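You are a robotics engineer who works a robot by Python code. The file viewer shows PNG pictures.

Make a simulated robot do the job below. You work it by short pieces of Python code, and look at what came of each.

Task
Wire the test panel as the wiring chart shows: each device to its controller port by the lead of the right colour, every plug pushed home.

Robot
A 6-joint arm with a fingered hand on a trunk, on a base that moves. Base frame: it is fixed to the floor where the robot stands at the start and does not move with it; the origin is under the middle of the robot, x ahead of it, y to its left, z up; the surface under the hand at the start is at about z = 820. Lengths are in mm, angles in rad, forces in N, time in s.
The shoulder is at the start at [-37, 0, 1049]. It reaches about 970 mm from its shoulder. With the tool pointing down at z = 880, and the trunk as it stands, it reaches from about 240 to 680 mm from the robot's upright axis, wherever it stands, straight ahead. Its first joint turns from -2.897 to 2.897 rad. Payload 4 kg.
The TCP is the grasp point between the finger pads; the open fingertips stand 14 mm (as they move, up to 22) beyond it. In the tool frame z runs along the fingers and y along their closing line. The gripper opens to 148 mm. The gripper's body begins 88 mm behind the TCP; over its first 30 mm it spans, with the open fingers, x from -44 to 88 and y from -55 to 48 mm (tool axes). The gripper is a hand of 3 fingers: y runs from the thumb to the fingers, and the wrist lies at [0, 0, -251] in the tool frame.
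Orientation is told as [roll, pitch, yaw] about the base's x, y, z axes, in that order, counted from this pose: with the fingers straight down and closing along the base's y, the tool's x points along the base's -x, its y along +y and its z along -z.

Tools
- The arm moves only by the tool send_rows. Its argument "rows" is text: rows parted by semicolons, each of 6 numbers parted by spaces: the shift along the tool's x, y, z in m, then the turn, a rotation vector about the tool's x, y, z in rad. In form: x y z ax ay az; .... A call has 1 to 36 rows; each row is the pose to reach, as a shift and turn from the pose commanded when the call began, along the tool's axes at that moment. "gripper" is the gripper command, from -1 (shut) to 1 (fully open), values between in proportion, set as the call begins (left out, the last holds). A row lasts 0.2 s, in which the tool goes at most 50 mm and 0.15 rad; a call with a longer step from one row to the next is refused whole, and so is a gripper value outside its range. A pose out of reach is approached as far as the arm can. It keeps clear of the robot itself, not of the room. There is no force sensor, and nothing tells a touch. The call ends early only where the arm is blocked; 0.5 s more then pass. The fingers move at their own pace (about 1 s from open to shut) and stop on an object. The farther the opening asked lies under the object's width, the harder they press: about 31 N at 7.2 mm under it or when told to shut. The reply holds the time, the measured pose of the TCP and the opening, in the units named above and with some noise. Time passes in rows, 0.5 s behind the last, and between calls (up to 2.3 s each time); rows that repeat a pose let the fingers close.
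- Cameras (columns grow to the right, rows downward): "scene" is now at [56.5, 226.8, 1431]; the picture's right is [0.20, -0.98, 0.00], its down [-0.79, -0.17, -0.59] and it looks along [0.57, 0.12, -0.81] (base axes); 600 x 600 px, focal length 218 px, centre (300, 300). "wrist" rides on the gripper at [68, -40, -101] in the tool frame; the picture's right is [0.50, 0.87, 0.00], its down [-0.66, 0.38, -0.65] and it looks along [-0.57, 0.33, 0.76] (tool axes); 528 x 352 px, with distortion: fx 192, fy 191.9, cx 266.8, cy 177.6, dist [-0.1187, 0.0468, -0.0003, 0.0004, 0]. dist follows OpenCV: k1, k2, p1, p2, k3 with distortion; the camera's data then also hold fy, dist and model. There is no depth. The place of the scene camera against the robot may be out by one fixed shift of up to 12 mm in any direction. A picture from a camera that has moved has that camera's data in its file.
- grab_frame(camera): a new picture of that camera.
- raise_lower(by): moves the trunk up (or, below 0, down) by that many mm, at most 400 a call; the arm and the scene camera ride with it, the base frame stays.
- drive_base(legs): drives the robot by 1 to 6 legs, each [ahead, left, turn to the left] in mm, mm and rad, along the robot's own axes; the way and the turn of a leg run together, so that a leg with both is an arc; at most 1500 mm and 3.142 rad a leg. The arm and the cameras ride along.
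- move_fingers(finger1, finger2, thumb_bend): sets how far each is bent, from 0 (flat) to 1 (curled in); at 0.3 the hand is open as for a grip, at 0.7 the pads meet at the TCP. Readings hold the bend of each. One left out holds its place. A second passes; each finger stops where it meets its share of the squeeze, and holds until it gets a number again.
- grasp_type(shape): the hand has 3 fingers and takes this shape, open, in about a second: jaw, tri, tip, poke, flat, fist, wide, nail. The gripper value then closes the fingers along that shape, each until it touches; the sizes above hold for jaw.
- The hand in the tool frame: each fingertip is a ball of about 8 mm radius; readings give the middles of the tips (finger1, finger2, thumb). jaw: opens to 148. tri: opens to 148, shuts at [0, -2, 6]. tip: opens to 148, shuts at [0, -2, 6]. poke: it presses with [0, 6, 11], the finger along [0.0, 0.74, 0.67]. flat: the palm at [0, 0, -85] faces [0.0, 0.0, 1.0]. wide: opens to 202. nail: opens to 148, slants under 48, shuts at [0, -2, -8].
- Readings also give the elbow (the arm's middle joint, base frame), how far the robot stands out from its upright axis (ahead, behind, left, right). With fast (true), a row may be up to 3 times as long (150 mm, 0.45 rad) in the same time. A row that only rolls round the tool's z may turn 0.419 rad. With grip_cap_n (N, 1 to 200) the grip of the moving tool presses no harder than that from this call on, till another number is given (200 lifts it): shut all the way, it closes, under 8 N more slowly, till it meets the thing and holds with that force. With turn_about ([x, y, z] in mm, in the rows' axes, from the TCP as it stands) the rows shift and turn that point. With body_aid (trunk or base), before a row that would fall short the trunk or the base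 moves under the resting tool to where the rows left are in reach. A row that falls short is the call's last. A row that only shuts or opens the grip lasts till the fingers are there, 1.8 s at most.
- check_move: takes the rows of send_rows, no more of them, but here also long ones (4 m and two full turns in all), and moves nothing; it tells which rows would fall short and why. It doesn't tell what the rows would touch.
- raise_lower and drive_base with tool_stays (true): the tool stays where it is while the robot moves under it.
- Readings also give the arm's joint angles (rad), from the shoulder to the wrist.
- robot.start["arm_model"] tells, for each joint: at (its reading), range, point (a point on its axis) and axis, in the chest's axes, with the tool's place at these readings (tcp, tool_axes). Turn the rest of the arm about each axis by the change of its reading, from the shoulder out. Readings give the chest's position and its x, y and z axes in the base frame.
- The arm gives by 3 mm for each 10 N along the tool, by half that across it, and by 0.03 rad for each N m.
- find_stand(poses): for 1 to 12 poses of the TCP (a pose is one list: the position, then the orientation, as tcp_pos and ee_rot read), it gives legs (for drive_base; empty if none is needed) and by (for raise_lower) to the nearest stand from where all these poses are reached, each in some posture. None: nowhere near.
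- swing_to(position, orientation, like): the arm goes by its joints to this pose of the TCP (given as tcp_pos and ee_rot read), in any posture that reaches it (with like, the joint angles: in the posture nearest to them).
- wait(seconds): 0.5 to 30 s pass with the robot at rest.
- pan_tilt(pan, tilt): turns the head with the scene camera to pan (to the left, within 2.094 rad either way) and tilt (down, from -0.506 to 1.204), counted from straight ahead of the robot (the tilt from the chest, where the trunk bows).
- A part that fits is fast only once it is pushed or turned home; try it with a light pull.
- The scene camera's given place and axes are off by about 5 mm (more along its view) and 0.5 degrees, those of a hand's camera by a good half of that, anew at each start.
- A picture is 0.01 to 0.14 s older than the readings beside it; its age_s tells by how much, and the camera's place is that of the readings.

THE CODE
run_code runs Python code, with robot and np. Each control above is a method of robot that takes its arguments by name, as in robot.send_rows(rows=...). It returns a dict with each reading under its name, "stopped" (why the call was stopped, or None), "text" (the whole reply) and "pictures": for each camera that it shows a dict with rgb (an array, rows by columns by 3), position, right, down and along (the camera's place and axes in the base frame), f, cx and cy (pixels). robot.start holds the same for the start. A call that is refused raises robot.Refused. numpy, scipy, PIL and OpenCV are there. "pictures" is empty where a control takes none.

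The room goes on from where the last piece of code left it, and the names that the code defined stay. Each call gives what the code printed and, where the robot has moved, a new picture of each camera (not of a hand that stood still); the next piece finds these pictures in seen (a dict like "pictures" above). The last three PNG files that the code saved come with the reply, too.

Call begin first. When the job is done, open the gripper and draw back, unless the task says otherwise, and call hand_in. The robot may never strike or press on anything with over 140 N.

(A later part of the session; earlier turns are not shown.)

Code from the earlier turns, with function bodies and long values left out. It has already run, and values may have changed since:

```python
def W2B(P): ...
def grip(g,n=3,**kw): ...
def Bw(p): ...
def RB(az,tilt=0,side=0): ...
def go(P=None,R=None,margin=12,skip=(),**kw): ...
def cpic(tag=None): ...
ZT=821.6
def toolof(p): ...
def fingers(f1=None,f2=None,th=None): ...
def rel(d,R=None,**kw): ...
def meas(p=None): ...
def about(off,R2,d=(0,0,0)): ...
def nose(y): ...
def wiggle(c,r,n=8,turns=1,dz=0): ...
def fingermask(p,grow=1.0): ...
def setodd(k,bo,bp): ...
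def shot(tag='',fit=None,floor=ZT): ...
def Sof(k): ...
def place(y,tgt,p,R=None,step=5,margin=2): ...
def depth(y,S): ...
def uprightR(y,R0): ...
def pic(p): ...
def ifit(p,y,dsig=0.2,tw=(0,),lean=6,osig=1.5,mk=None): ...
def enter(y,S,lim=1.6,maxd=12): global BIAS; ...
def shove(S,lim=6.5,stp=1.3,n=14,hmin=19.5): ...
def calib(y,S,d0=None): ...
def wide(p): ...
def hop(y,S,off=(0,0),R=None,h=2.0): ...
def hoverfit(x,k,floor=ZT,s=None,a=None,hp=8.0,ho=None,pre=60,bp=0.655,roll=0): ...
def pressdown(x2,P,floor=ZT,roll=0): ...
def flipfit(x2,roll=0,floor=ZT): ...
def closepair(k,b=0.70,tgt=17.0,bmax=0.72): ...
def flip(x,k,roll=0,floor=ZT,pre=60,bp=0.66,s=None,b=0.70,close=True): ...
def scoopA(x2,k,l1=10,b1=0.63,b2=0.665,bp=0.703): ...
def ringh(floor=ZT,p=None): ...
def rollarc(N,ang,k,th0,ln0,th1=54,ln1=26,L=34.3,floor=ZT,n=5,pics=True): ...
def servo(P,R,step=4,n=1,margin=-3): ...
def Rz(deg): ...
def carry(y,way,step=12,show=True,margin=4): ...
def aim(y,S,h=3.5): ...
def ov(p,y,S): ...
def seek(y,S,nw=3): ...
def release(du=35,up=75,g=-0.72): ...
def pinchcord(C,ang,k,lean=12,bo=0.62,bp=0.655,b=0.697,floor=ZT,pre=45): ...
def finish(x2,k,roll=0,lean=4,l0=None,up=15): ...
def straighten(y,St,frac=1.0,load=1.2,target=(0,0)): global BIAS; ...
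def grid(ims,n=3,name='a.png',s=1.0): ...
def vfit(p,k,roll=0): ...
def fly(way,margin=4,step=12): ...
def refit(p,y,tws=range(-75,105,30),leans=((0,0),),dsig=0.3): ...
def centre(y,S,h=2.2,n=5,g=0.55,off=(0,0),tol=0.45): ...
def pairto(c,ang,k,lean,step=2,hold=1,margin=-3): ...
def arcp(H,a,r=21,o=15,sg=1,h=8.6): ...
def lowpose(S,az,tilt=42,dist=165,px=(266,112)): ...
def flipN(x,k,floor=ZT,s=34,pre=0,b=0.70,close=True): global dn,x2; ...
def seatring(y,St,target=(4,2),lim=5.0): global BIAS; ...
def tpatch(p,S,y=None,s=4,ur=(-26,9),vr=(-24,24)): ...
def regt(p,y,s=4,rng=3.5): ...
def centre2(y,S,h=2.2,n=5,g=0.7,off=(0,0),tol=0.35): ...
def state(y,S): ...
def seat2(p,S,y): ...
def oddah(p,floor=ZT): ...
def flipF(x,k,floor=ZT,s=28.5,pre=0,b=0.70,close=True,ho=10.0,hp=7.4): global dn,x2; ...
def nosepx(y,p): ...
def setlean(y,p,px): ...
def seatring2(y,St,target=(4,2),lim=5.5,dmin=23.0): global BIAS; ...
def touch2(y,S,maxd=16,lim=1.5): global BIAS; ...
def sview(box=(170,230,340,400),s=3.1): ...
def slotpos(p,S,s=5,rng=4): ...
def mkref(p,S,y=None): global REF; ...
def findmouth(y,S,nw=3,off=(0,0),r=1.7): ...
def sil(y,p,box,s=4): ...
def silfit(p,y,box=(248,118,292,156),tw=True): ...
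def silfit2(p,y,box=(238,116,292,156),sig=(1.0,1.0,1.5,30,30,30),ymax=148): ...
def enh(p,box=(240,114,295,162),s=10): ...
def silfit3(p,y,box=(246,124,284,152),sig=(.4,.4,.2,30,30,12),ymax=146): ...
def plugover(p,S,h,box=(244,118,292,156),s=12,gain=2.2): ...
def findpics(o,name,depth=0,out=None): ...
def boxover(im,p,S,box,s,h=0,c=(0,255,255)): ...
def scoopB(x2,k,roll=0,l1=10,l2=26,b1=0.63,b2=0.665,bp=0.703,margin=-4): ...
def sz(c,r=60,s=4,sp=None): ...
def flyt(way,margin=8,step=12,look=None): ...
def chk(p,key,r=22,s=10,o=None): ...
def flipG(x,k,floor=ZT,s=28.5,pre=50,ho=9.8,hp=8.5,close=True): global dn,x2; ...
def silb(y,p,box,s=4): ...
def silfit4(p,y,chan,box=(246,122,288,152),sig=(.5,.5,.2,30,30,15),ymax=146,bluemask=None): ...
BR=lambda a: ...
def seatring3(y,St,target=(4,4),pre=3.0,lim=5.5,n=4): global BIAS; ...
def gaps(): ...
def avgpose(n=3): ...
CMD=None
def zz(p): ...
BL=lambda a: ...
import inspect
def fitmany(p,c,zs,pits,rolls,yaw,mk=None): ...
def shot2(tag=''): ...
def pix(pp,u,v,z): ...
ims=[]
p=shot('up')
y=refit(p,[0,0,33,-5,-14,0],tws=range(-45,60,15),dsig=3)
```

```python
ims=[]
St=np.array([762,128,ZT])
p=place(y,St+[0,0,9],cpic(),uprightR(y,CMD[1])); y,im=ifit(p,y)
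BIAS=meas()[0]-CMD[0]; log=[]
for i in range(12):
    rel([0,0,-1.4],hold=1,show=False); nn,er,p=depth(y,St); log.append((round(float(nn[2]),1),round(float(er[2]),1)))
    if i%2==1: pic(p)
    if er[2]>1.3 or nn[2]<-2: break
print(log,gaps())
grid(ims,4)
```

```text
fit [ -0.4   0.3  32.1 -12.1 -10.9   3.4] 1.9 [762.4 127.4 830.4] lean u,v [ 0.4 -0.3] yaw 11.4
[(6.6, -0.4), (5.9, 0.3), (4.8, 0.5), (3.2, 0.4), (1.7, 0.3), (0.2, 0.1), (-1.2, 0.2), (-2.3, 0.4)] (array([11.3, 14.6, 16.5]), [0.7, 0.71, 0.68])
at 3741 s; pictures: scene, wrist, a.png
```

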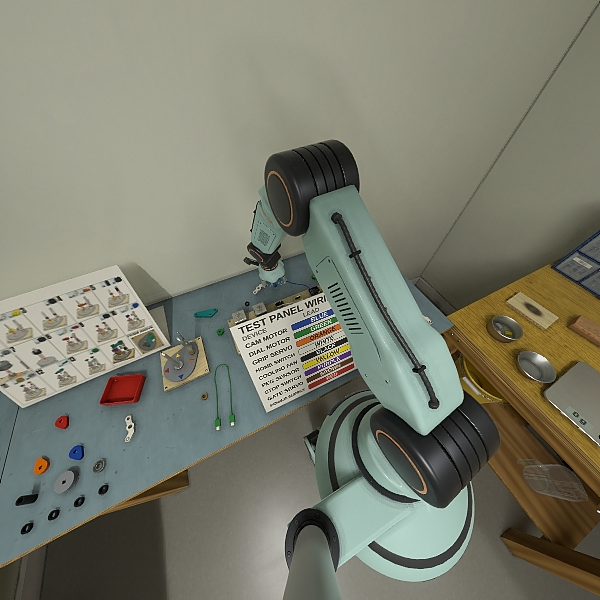

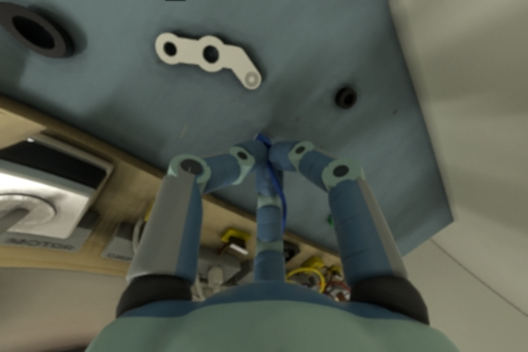

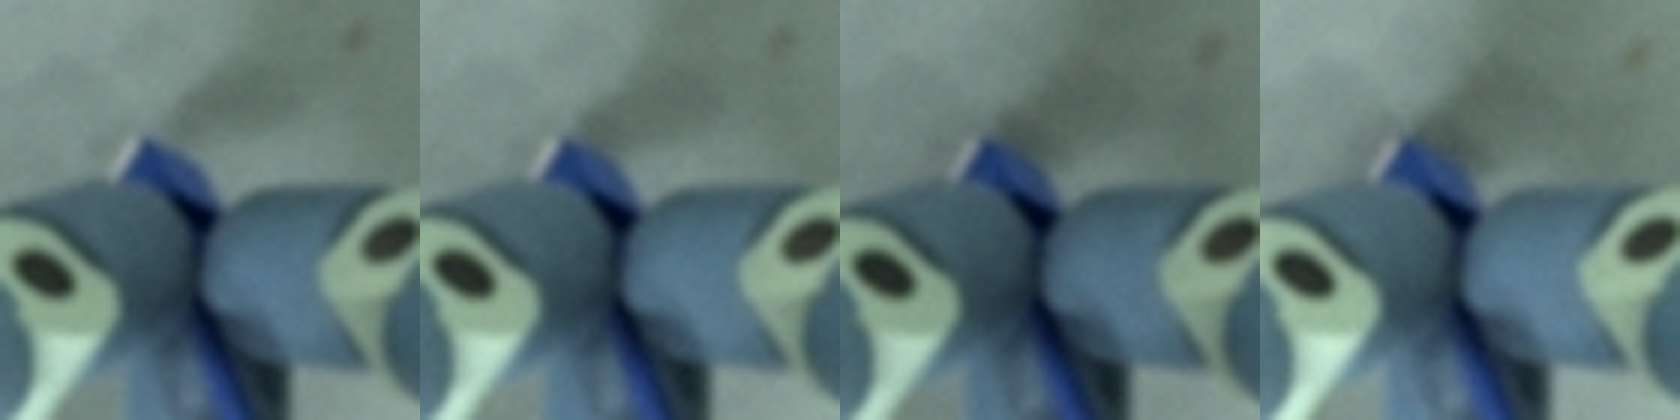

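```python
ims=[]
y[2]=29.0
y,p=seatring3(y,St,target=(10,7),pre=2.5,lim=6.0,n=5); print(gaps())
y=refit(p,y,tws=range(-30,45,15),leans=((0,0),(-8,-5),(5,3)),dsig=1)
grid(ims,3)
```

```text
fit [ -0.5   0.1  29.   -8.6 -13.1   3.4] 4.4 [763.5 129.5 827.1] lean u,v [2.7 3. ] yaw 11.8
[(3.5, -0.1), (1.1, -1.1), (-0.2, -1.0), (-1.9, -1.3), (-2.5, -0.5), (-2.9, 0.5), (-3.5, 1.3), (-4.0, 2.2), (-4.4, 3.2)]
fit [ -0.5   0.1  25.4  -5.6 -14.7   0.2] 4.3 [764.3 129.8 821.7] lean u,v [5.4 5.2] yaw 15.4
[(0.0, 4.1), (-0.4, 5.0), (-0.5, 6.2)]
[(np.float64(3.2), [0.5, -2.3, 27.0, 2.7, 3.0, 5.5]), (np.float64(3.9), [0.5, -2.0, 26.7, 3.8, 0.4, 6.3]), (np.float64(4.0), [0.7, -2.0, 26.4, 3.4, 0.1, 5.8])]
(array([ 9.7, 15.7, 17.1]), [0.7, 0.71, 0.68])
(np.float64(3.1), [0.6, -2.0, 27.5, 1.2, 3.5, 3.4])
(np.float64(3.3), [1.8, -0.2, 27.5, 0.7, 3.5, -74.4])
(np.float64(3.6), [0.3, -1.9, 27.4, 3.5, 0.3, 6.9])
(np.float64(3.7), [0.7, -2.1, 27.2, 2.6, 0.8, 6.8])
(array([754.8, 130.3, 826.1]), 'lean u,v', array([-9.5,  1.3]), 'yaw', np.float64(12.1))
at 3754 s; pictures: scene, wrist, a.png
```

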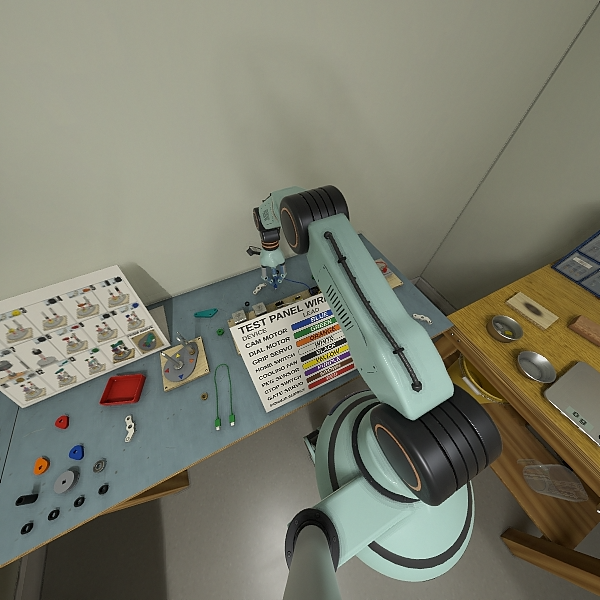

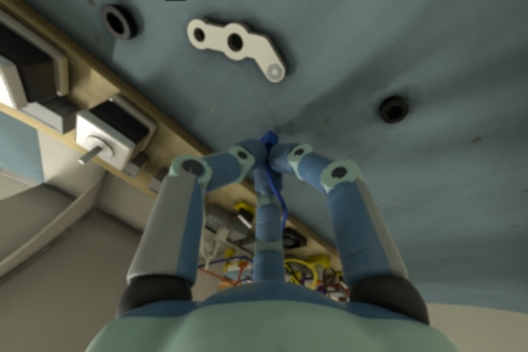

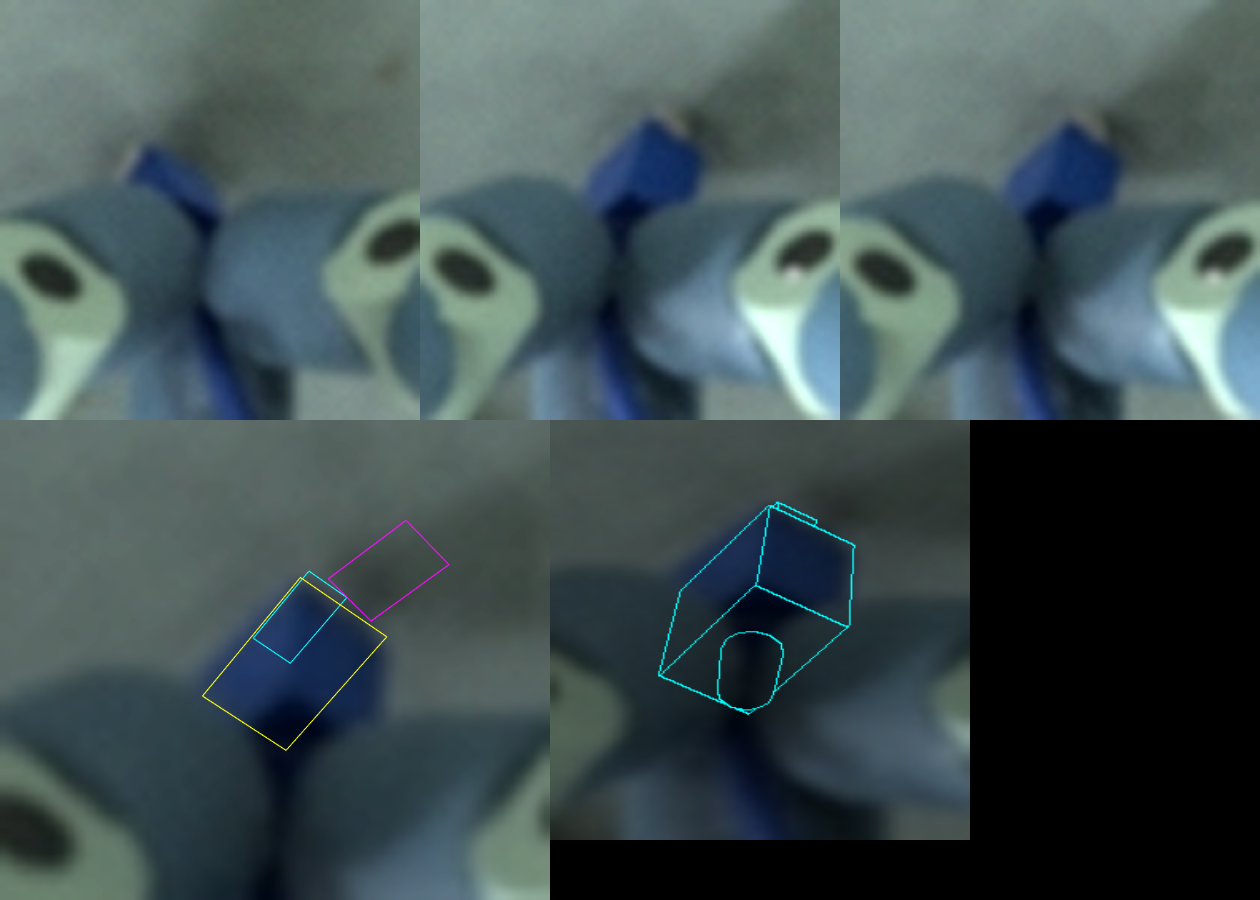

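```python
ims=[]
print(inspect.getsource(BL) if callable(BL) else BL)
p=place(y,St+[0,0,5],cpic(),uprightR(y,CMD[1]))
y=touch2(y,St); p=cpic()
y1=silfit4(p,y,BL,bluemask=~fingermask(p,1.0),sig=(1.5,1.5,.2,30,30,15)); ims.append(silfit4.dbg); ov(p,y1,St)
y2,im=ifit(p,y); ov(p,y2,St); print(gaps())
grid(ims,3)
```

```text
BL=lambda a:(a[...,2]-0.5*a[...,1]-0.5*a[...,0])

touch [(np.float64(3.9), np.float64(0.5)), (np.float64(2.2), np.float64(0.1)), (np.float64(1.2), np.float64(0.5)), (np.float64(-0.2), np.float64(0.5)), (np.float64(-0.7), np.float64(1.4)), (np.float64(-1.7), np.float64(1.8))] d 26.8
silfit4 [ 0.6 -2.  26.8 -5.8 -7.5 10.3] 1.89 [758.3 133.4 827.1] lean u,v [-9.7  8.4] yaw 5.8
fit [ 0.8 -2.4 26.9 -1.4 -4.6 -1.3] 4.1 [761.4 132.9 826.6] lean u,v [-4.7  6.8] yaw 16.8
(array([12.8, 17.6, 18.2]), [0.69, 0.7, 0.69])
at 3761 s; pictures: scene, wrist, a.png
```

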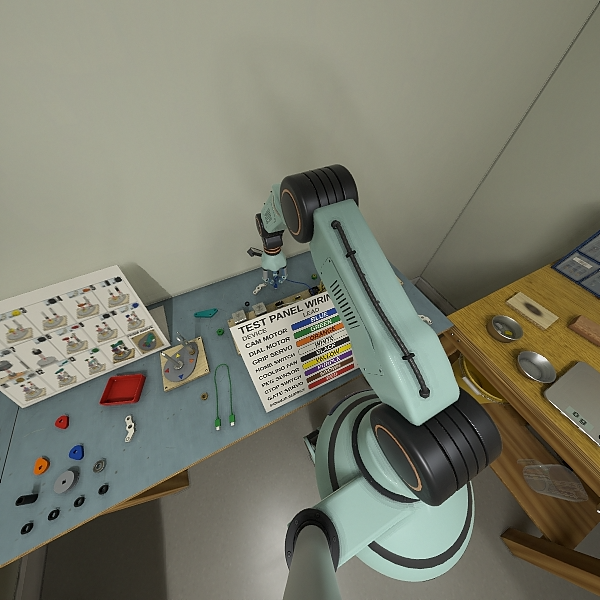

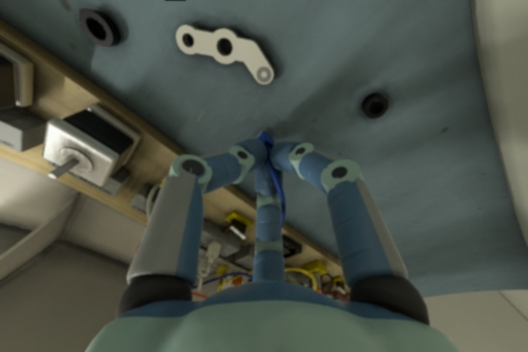

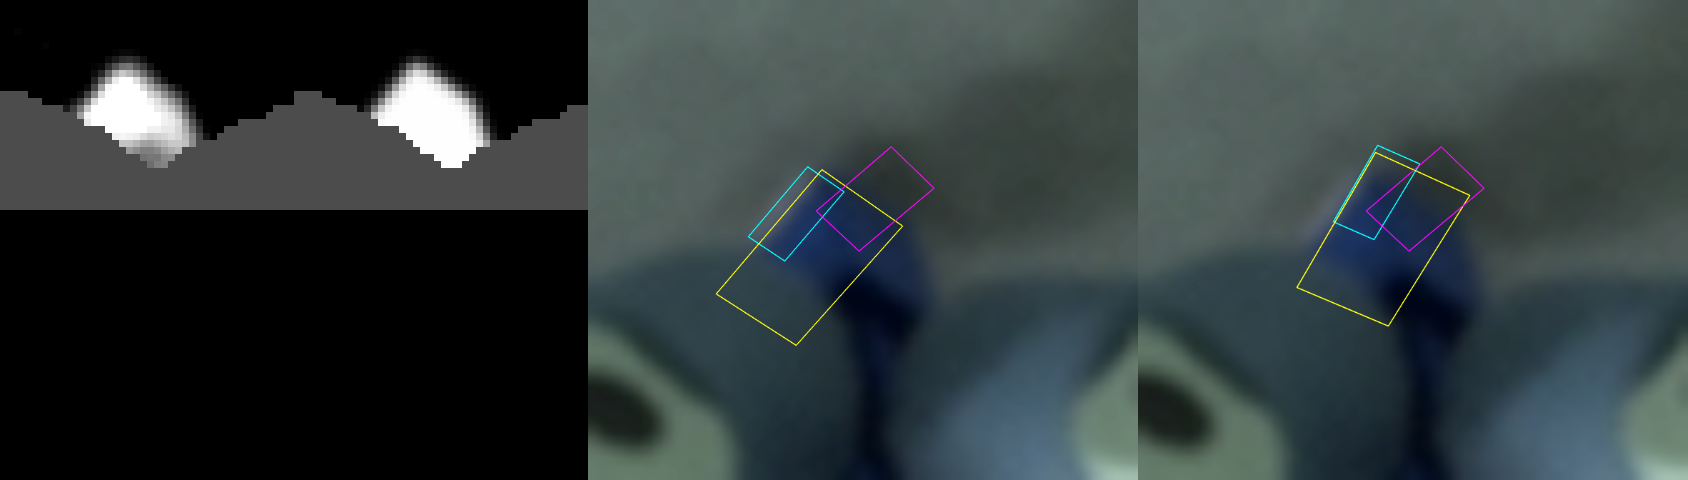

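```python
y=y1.copy(); ims=[]
p=flyt([((745,125,930),-138,0),((680,125,1030),-140,0),((645,190,1040),-142,0)],step=12)
grid(ims,3)
```

```text
at 3767 s; pictures: scene, wrist, a.png
```

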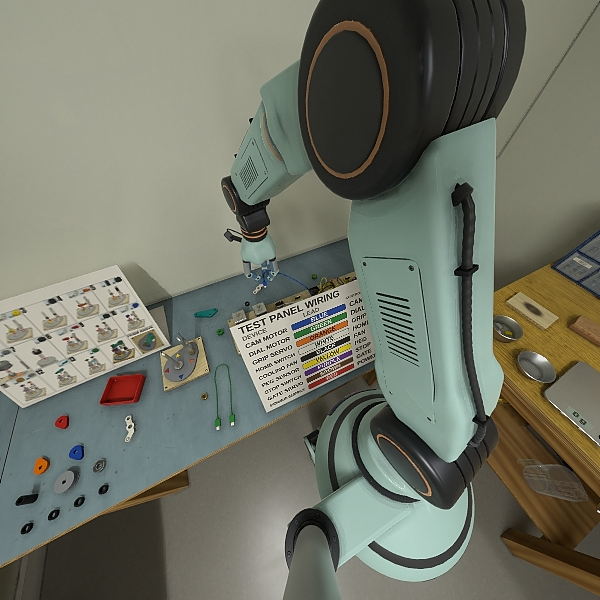

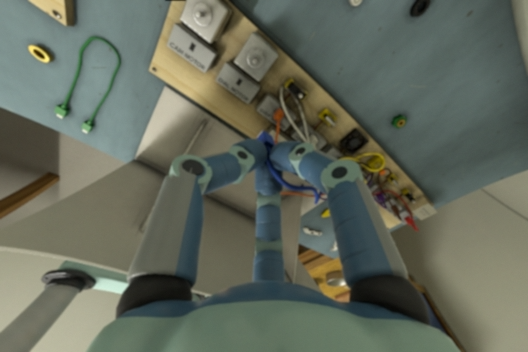

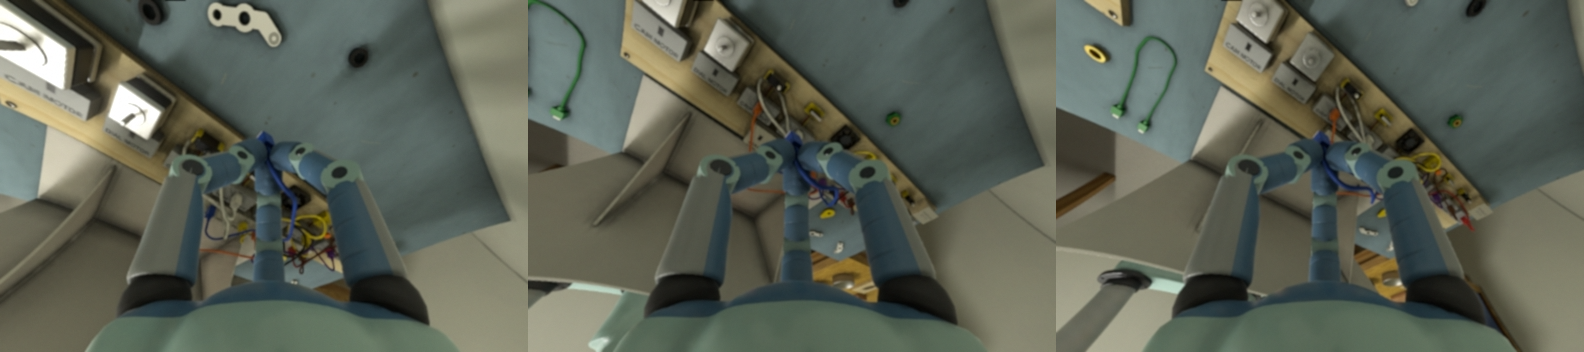

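```python
ims=[]
p=flyt([((630,250,990),-142,0),((621,296,940),-143,0)],step=10)
y1=silfit4(p,y,BL,bluemask=~fingermask(p,1.0),sig=(.7,.7,.2,30,30,15)); ims.append(silfit4.dbg); ov(p,y1,Sof('dCAM')); print(gaps())
grid(ims,2)
```

```text
silfit4 [ 0.6 -2.  26.8 -5.7 -7.8  9.1] 12.67 [615.6 302.8 905.8] lean u,v [-6.7  6.8] yaw -1.8
(array([12.8, 17.6, 18.2]), [0.69, 0.7, 0.69])
at 3771 s; pictures: scene, wrist, a.png
```

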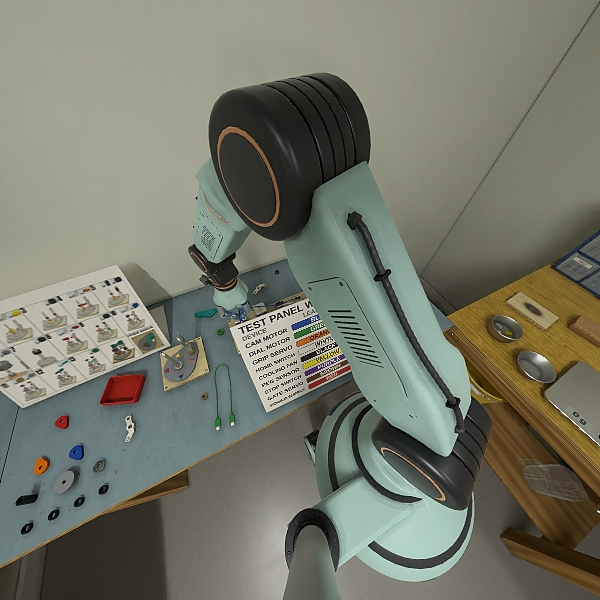

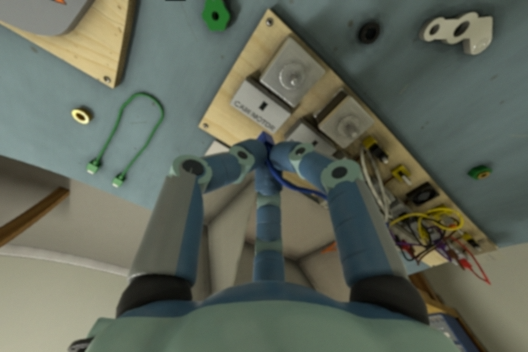

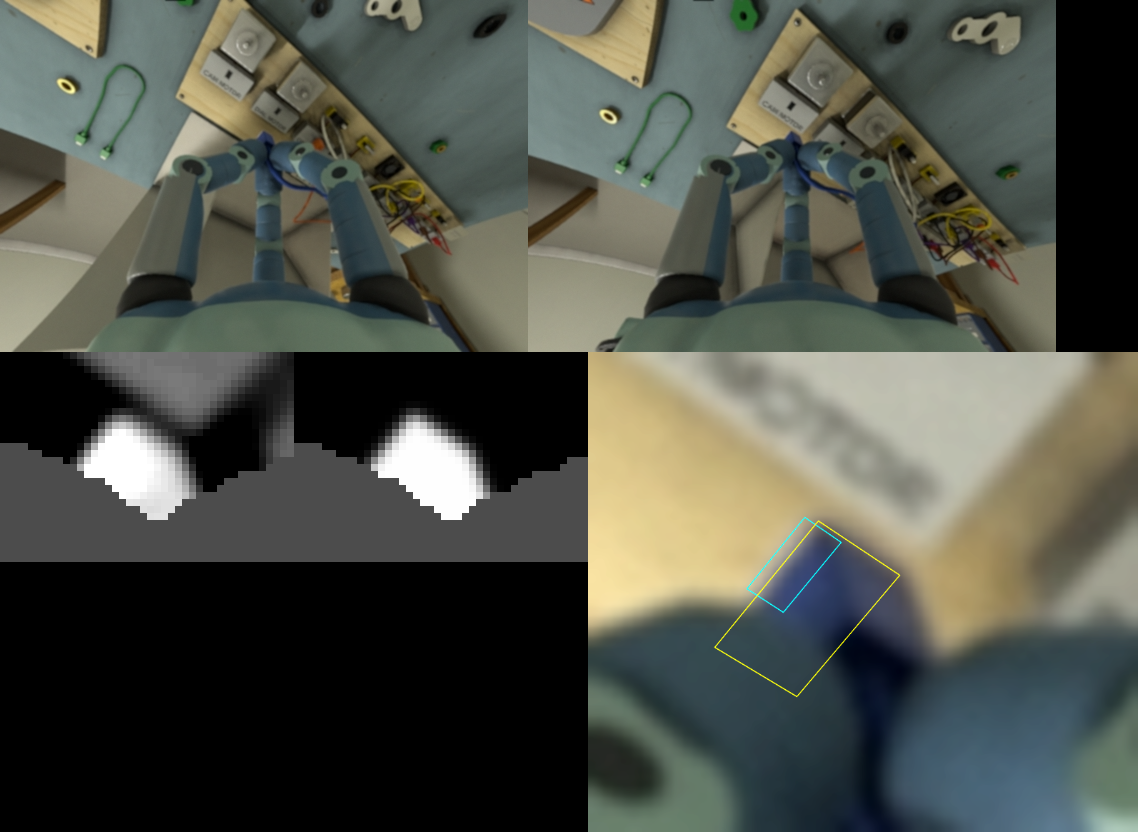

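```python
ims=[]; y=y1.copy(); S=Sof('dCAM')
p=place(y,S+[0,0,16],p)
y=silfit4(p,y,BL,bluemask=~fingermask(p,1.0),sig=(.5,.5,.2,30,30,15)); ims.append(silfit4.dbg)
o=mkref(p,S,y); ov(p,y,S+o)
p=place(y,S+REF[1]+[0,0,5],p)
y=silfit4(p,y,BL,bluemask=~fingermask(p,1.0),sig=(.5,.5,.2,30,30,15)); ims.append(silfit4.dbg); ov(p,y,S+o)
grid(ims,2)
```

```text
silfit4 [ 0.6 -2.  26.8 -6.  -7.5  8.7] 0.99 [622.8 303.4 868.6] lean u,v [-0.  -0.1] yaw 0.2
ref slot [1.2 0.2 0. ] 0.98
silfit4 [ 0.7 -2.  26.8 -5.4 -8.7  9.4] 0.83 [622.3 304.7 858.6] lean u,v [0.4 1.1] yaw -1.0
at 3774 s; pictures: scene, wrist, a.png
```

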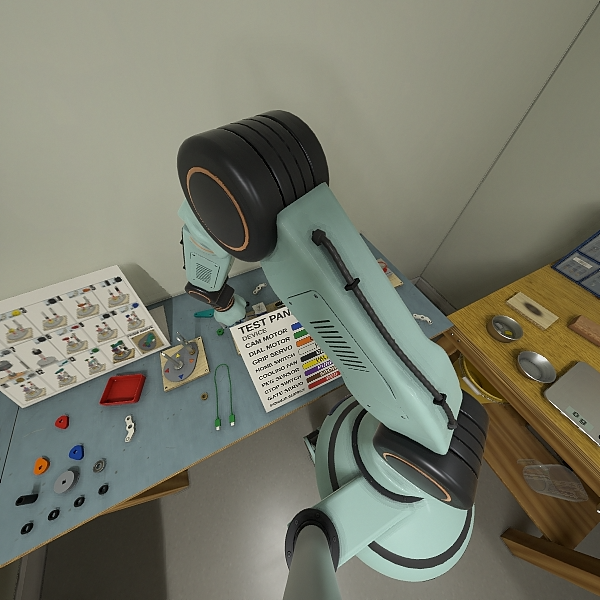

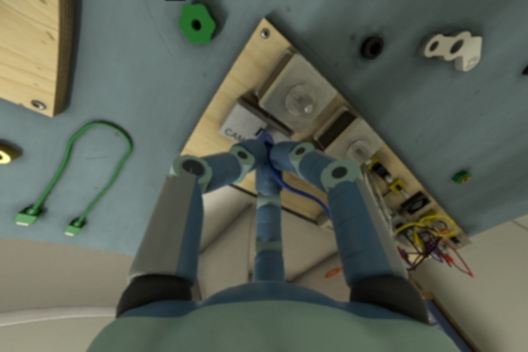

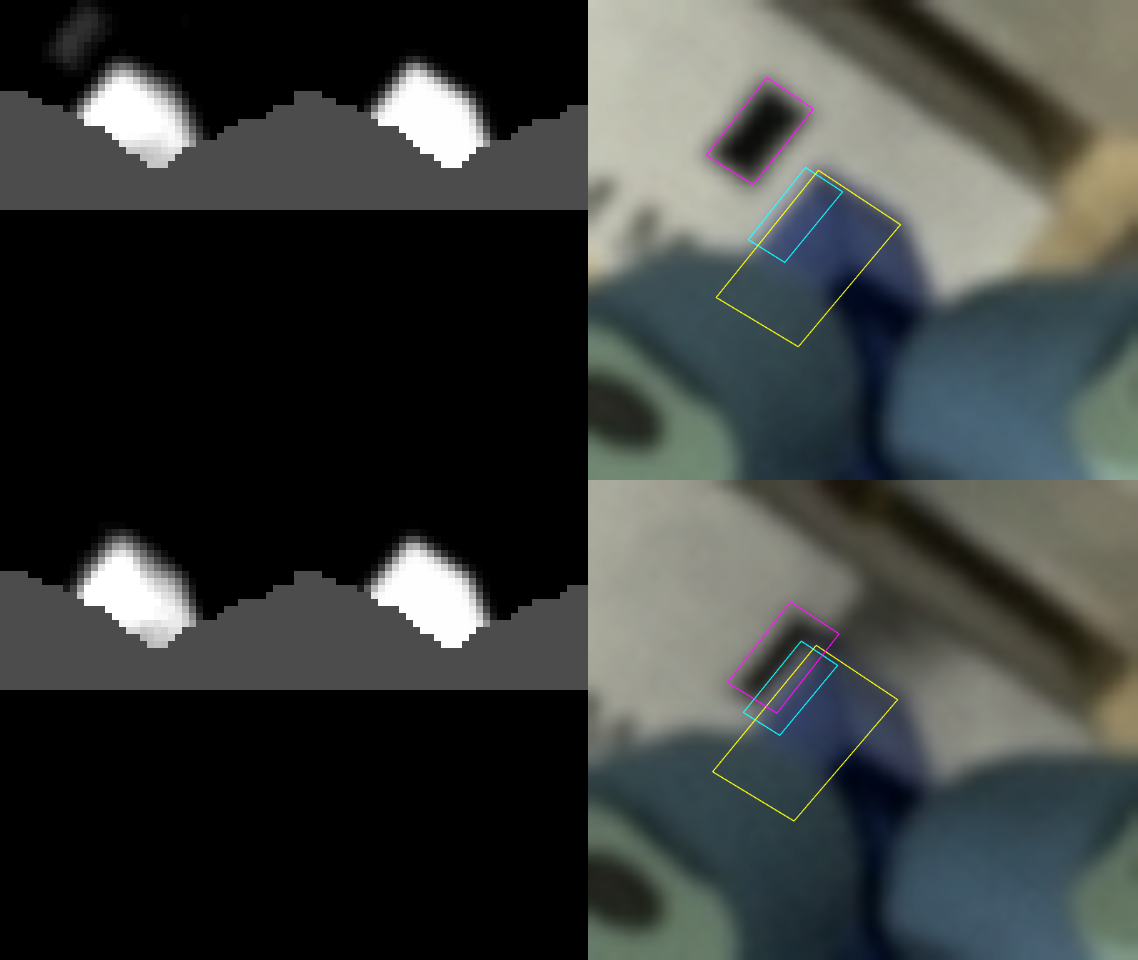

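```python
ims=[]; y=np.array([0.6,-2,26.8,-5.8,-7.7,8.9])
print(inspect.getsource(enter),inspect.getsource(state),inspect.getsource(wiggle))
o,p=centre2(y,S,h=2.5); ov(p,y,S+o)
n,er,p=findmouth(y,S); print(np.round(n,1),np.round(er,1))
grid(ims,3)
```

```text
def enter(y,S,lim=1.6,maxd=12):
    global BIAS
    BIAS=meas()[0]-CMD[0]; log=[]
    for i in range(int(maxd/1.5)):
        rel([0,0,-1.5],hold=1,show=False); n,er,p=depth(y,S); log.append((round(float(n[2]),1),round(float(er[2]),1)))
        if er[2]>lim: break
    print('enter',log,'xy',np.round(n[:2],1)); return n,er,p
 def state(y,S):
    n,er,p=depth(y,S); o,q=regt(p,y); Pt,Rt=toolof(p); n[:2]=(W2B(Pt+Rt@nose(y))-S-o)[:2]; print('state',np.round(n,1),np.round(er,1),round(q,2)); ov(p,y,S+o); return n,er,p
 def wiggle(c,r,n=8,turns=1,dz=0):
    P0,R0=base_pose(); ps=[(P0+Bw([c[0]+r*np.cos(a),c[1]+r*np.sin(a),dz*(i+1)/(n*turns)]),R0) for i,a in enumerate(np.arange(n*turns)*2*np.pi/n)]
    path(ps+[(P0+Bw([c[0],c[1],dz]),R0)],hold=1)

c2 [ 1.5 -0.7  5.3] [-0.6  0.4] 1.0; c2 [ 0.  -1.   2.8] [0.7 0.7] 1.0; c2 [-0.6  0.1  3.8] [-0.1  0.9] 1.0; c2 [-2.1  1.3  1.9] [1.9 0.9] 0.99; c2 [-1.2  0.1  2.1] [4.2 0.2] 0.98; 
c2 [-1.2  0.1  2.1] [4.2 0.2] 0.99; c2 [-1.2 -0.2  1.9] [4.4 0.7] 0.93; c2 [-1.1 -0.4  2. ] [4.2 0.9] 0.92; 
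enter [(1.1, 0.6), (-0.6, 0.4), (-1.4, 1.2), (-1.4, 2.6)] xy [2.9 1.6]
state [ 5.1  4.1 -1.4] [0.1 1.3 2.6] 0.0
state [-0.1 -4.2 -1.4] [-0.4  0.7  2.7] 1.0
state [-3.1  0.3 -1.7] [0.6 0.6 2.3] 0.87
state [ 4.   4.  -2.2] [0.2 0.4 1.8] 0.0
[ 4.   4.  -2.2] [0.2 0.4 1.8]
at 3786 s; pictures: scene, wrist, a.png
```

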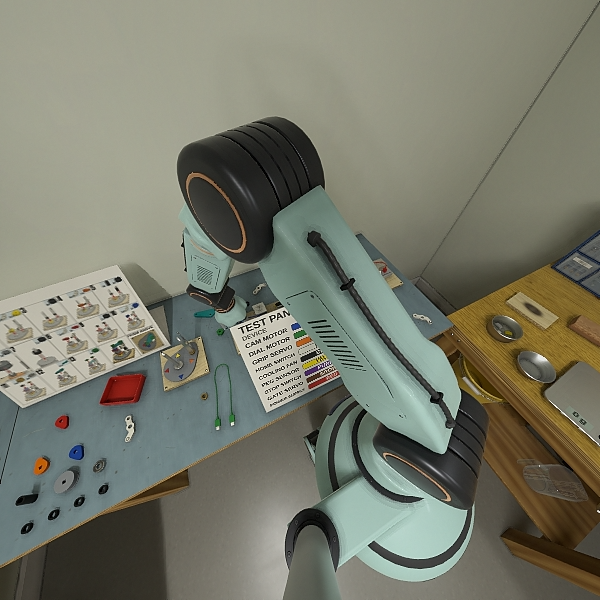

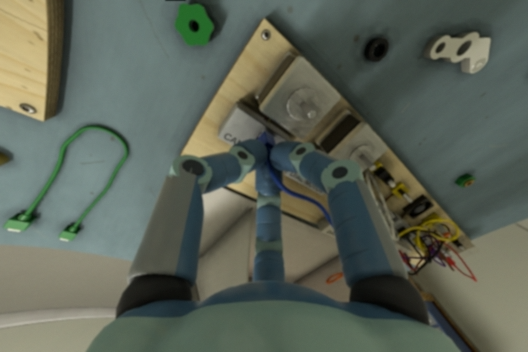

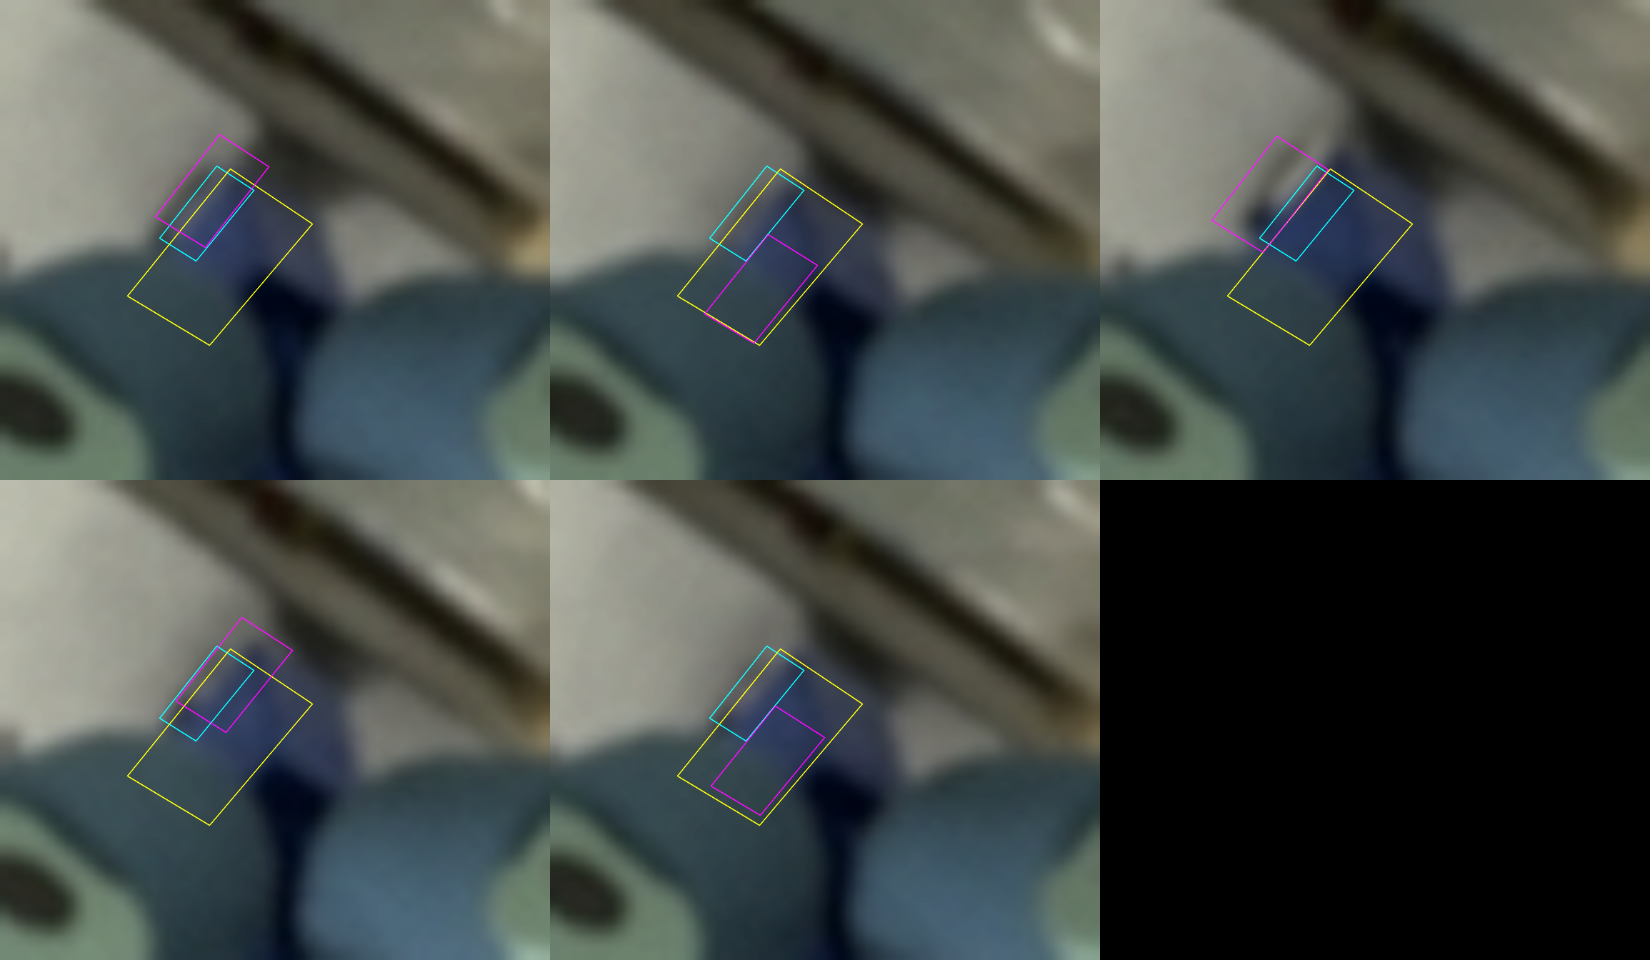

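```python
ims=[]
rel([0,0,14],step=3,hold=3,show=False); p=cpic()
y=silfit4(p,y,BL,bluemask=~fingermask(p,1.0),sig=(.5,.5,.2,30,30,15)); ims.append(silfit4.dbg)
o,q=slotpos(p,S); ov(p,y,S+o); print(o,q)
def centre3(y,S,h=10,n=4,g=0.9,tol=0.3,off=(0,0)):
    for i in range(n):
        E=[]
        for j in range(2):
            p=cpic(); o,q=slotpos(p,S); Pt,Rt=toolof(p); nn=W2B(Pt+Rt@nose(y))-S-o; nn[2]=(W2B(meas(p)[0]+Rt@nose(y))-S)[2]; E.append(nn)
            if j==0: rel([0,0,0],hold=0,show=False)
        nn=np.mean(E,0); d=np.array([off[0],off[1],h])-nn; print('c3',np.round(E,1).tolist(),np.round(o[:2],1),round(float(q),2))
        if np.abs(d[:2]).max()<tol and abs(d[2])<1 or i==n-1: break
        rel(Bw(d*g),hold=2,show=False)
    ov(p,y,S+o); return o,p,nn
grid(ims,3)
```

```text
silfit4 [ 0.6 -1.9 26.8 -4.9 -9.9 10.7] 0.9 [623.1 306.3 862.6] lean u,v [0.6 2.4] yaw -2.3
[-0.  2.  0.] 0.61049795
at 3787 s; pictures: scene, wrist, a.png
```

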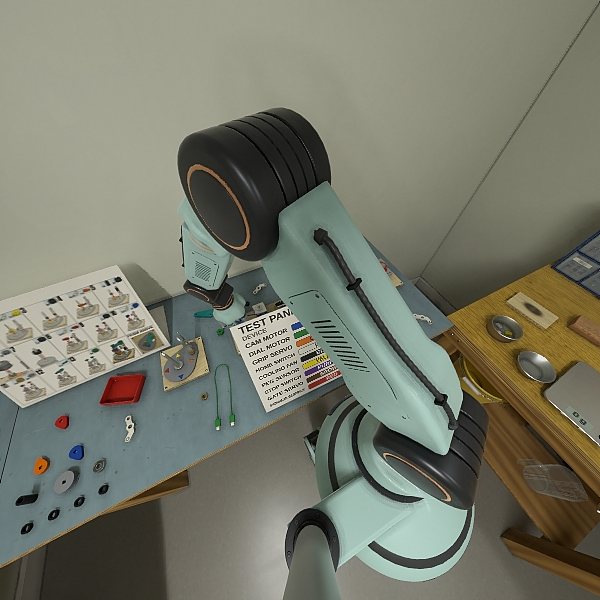

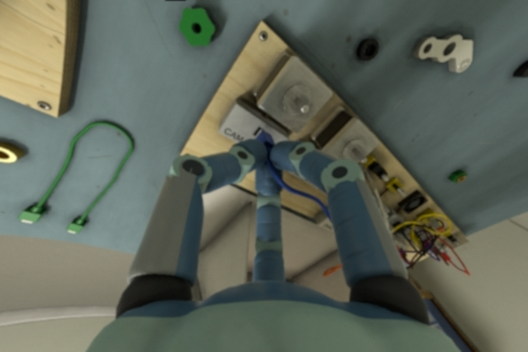

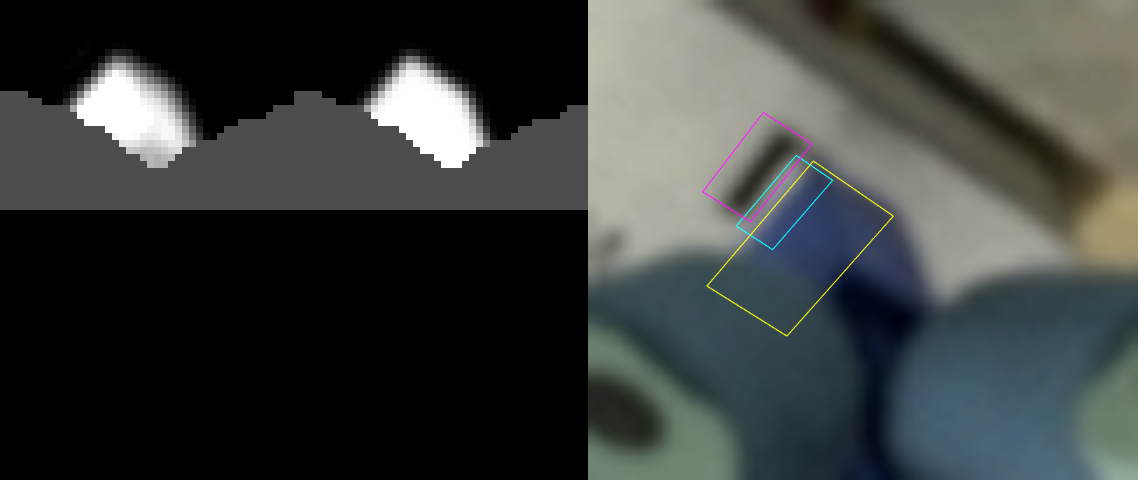

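```python
ims=[]
rel([0,0,5.5],step=3,hold=2,show=False); p=cpic(); y[2]=26.1
y=silfit4(p,y,BL,bluemask=~fingermask(p,1.0),sig=(.5,.5,.2,30,30,15))
p=place(y,S+[1,0.4,16],p); y=silfit4(p,y,BL,bluemask=~fingermask(p,1.0),sig=(.5,.5,.2,30,30,15))
o,p,nn=centre3(y,S,h=16)
rel([0,0,5-nn[2]],step=3,hold=2,show=False); p=cpic(); ov(p,y,S+o)
rel([0,0,-3],step=2,hold=2,show=False); p=cpic(); ov(p,y,S+o)
n,er,p=enter(y,S,lim=1.6); ov(p,y,S+o)
grid(ims,3)
```

```text
silfit4 [  0.7  -1.9  26.1  -4.4 -10.6   9.9] 0.91 [623.1 306.7 867.1] lean u,v [1.2 3.2] yaw -1.4
silfit4 [  0.7  -1.9  26.1  -4.3 -11.   10.6] 0.78 [623.4 305.3 869.1] lean u,v [-0.1  0.3] yaw -1.2
c3 [[1.4, 0.5, 16.0], [1.4, 0.7, 16.1]] [0.8 0.2] 0.98
c3 [[-0.1, 0.1, 15.9], [0.1, 0.1, 15.9]] [0.4 0.2] 0.99
enter [(1.7, 0.3), (0.5, 0.6), (-0.7, 0.9), (-1.8, 1.3), (-2.3, 2.3)] xy [ 0.6 -0.1]
at 3795 s; pictures: scene, wrist, a.png
```

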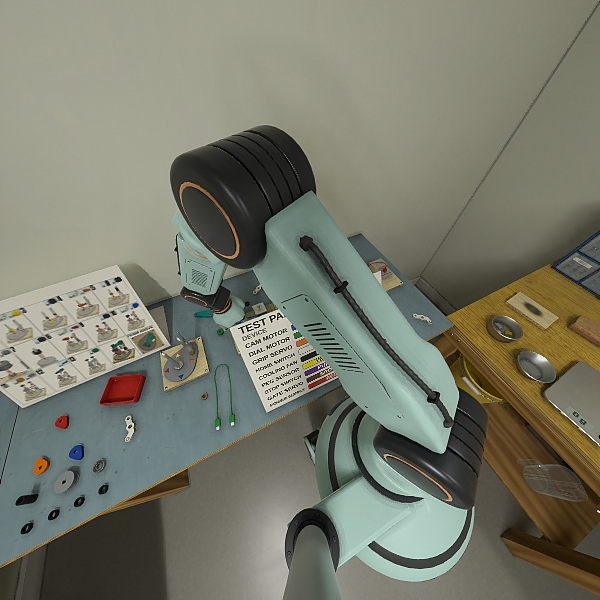

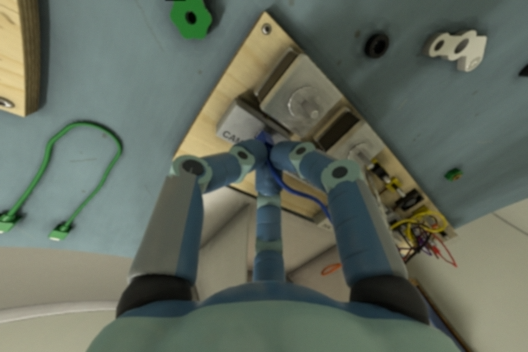

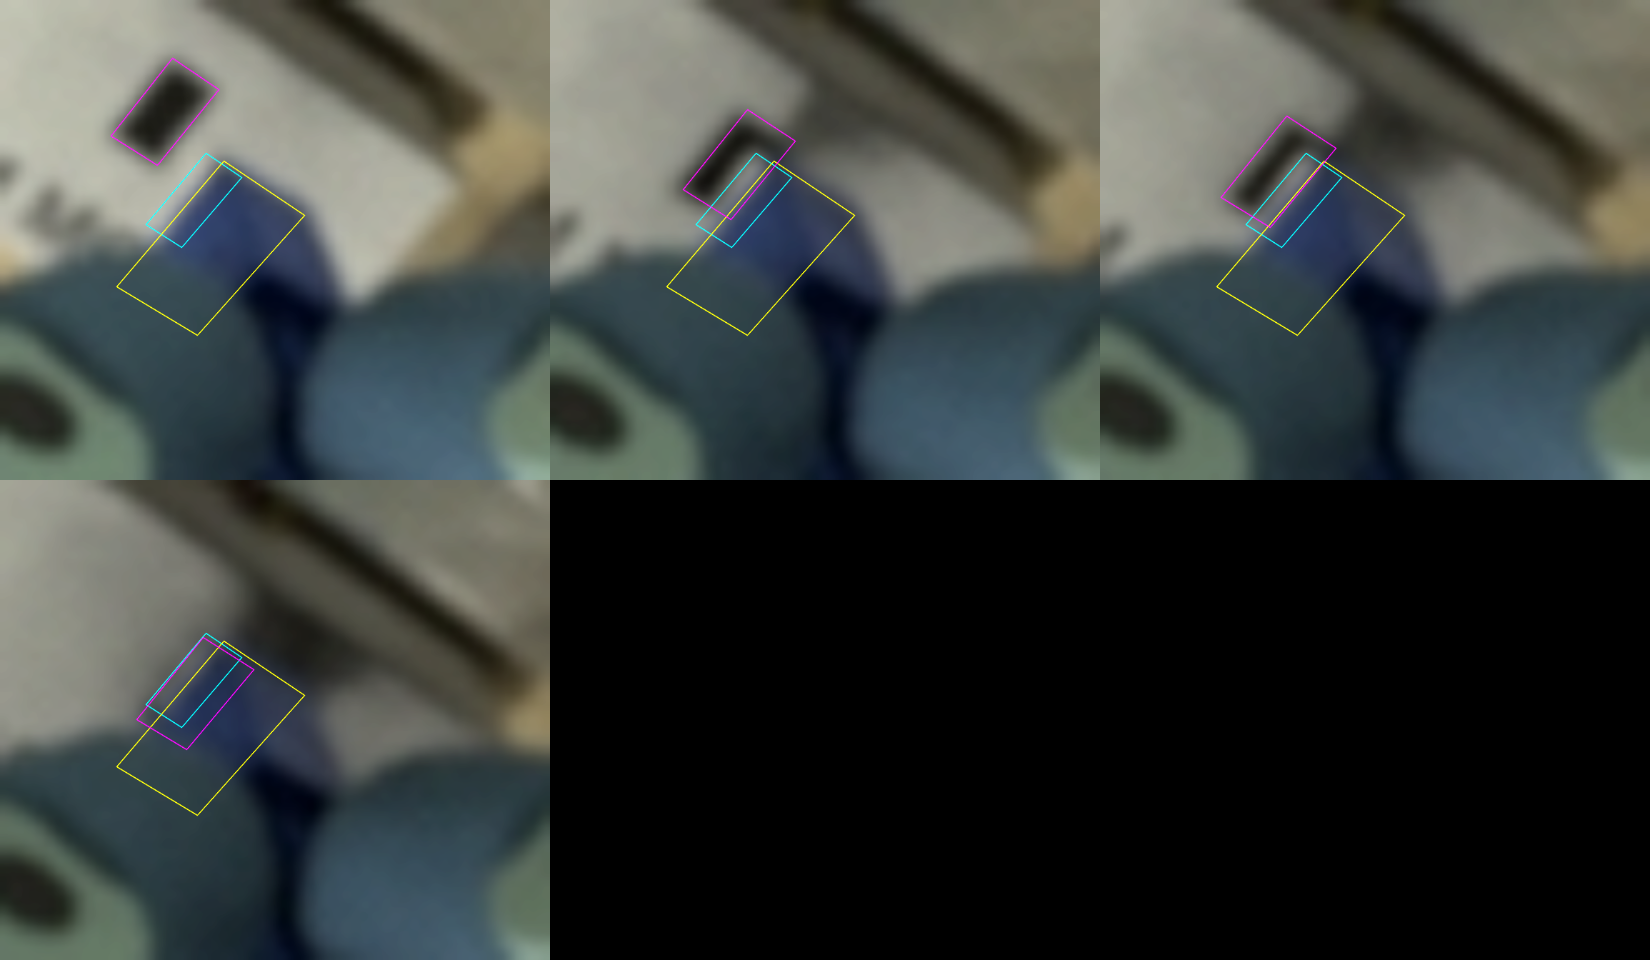

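```python
ims=[]
wiggle((0,0),1.0,n=6,dz=-0.3); n,er,p=depth(y,S); print(np.round(n,1),np.round(er,1)); ov(p,y,S+o)
if n[2]<-2.2:
    h,er,p=shove(S,n=16,lim=7.5); print(gaps())
grid(ims,3)
```

```text
[ 0.3  0.5 -2.7] [-0.2  0.5  2.3]
shove [(31.4, 3.2), (30.3, 3.3), (29.4, 3.7), (28.7, 4.3), (26.7, 3.6), (25.1, 3.4), (24.8, 4.3), (23.4, 4.2), (22.6, 4.7), (22.9, 6.3), (22.0, 6.8), (21.9, 8.0)] er [-1.4  0.2  8. ]
(array([13. , 16.6, 19.4]), [0.68, 0.71, 0.69])
at 3806 s; pictures: scene, wrist, a.png
```

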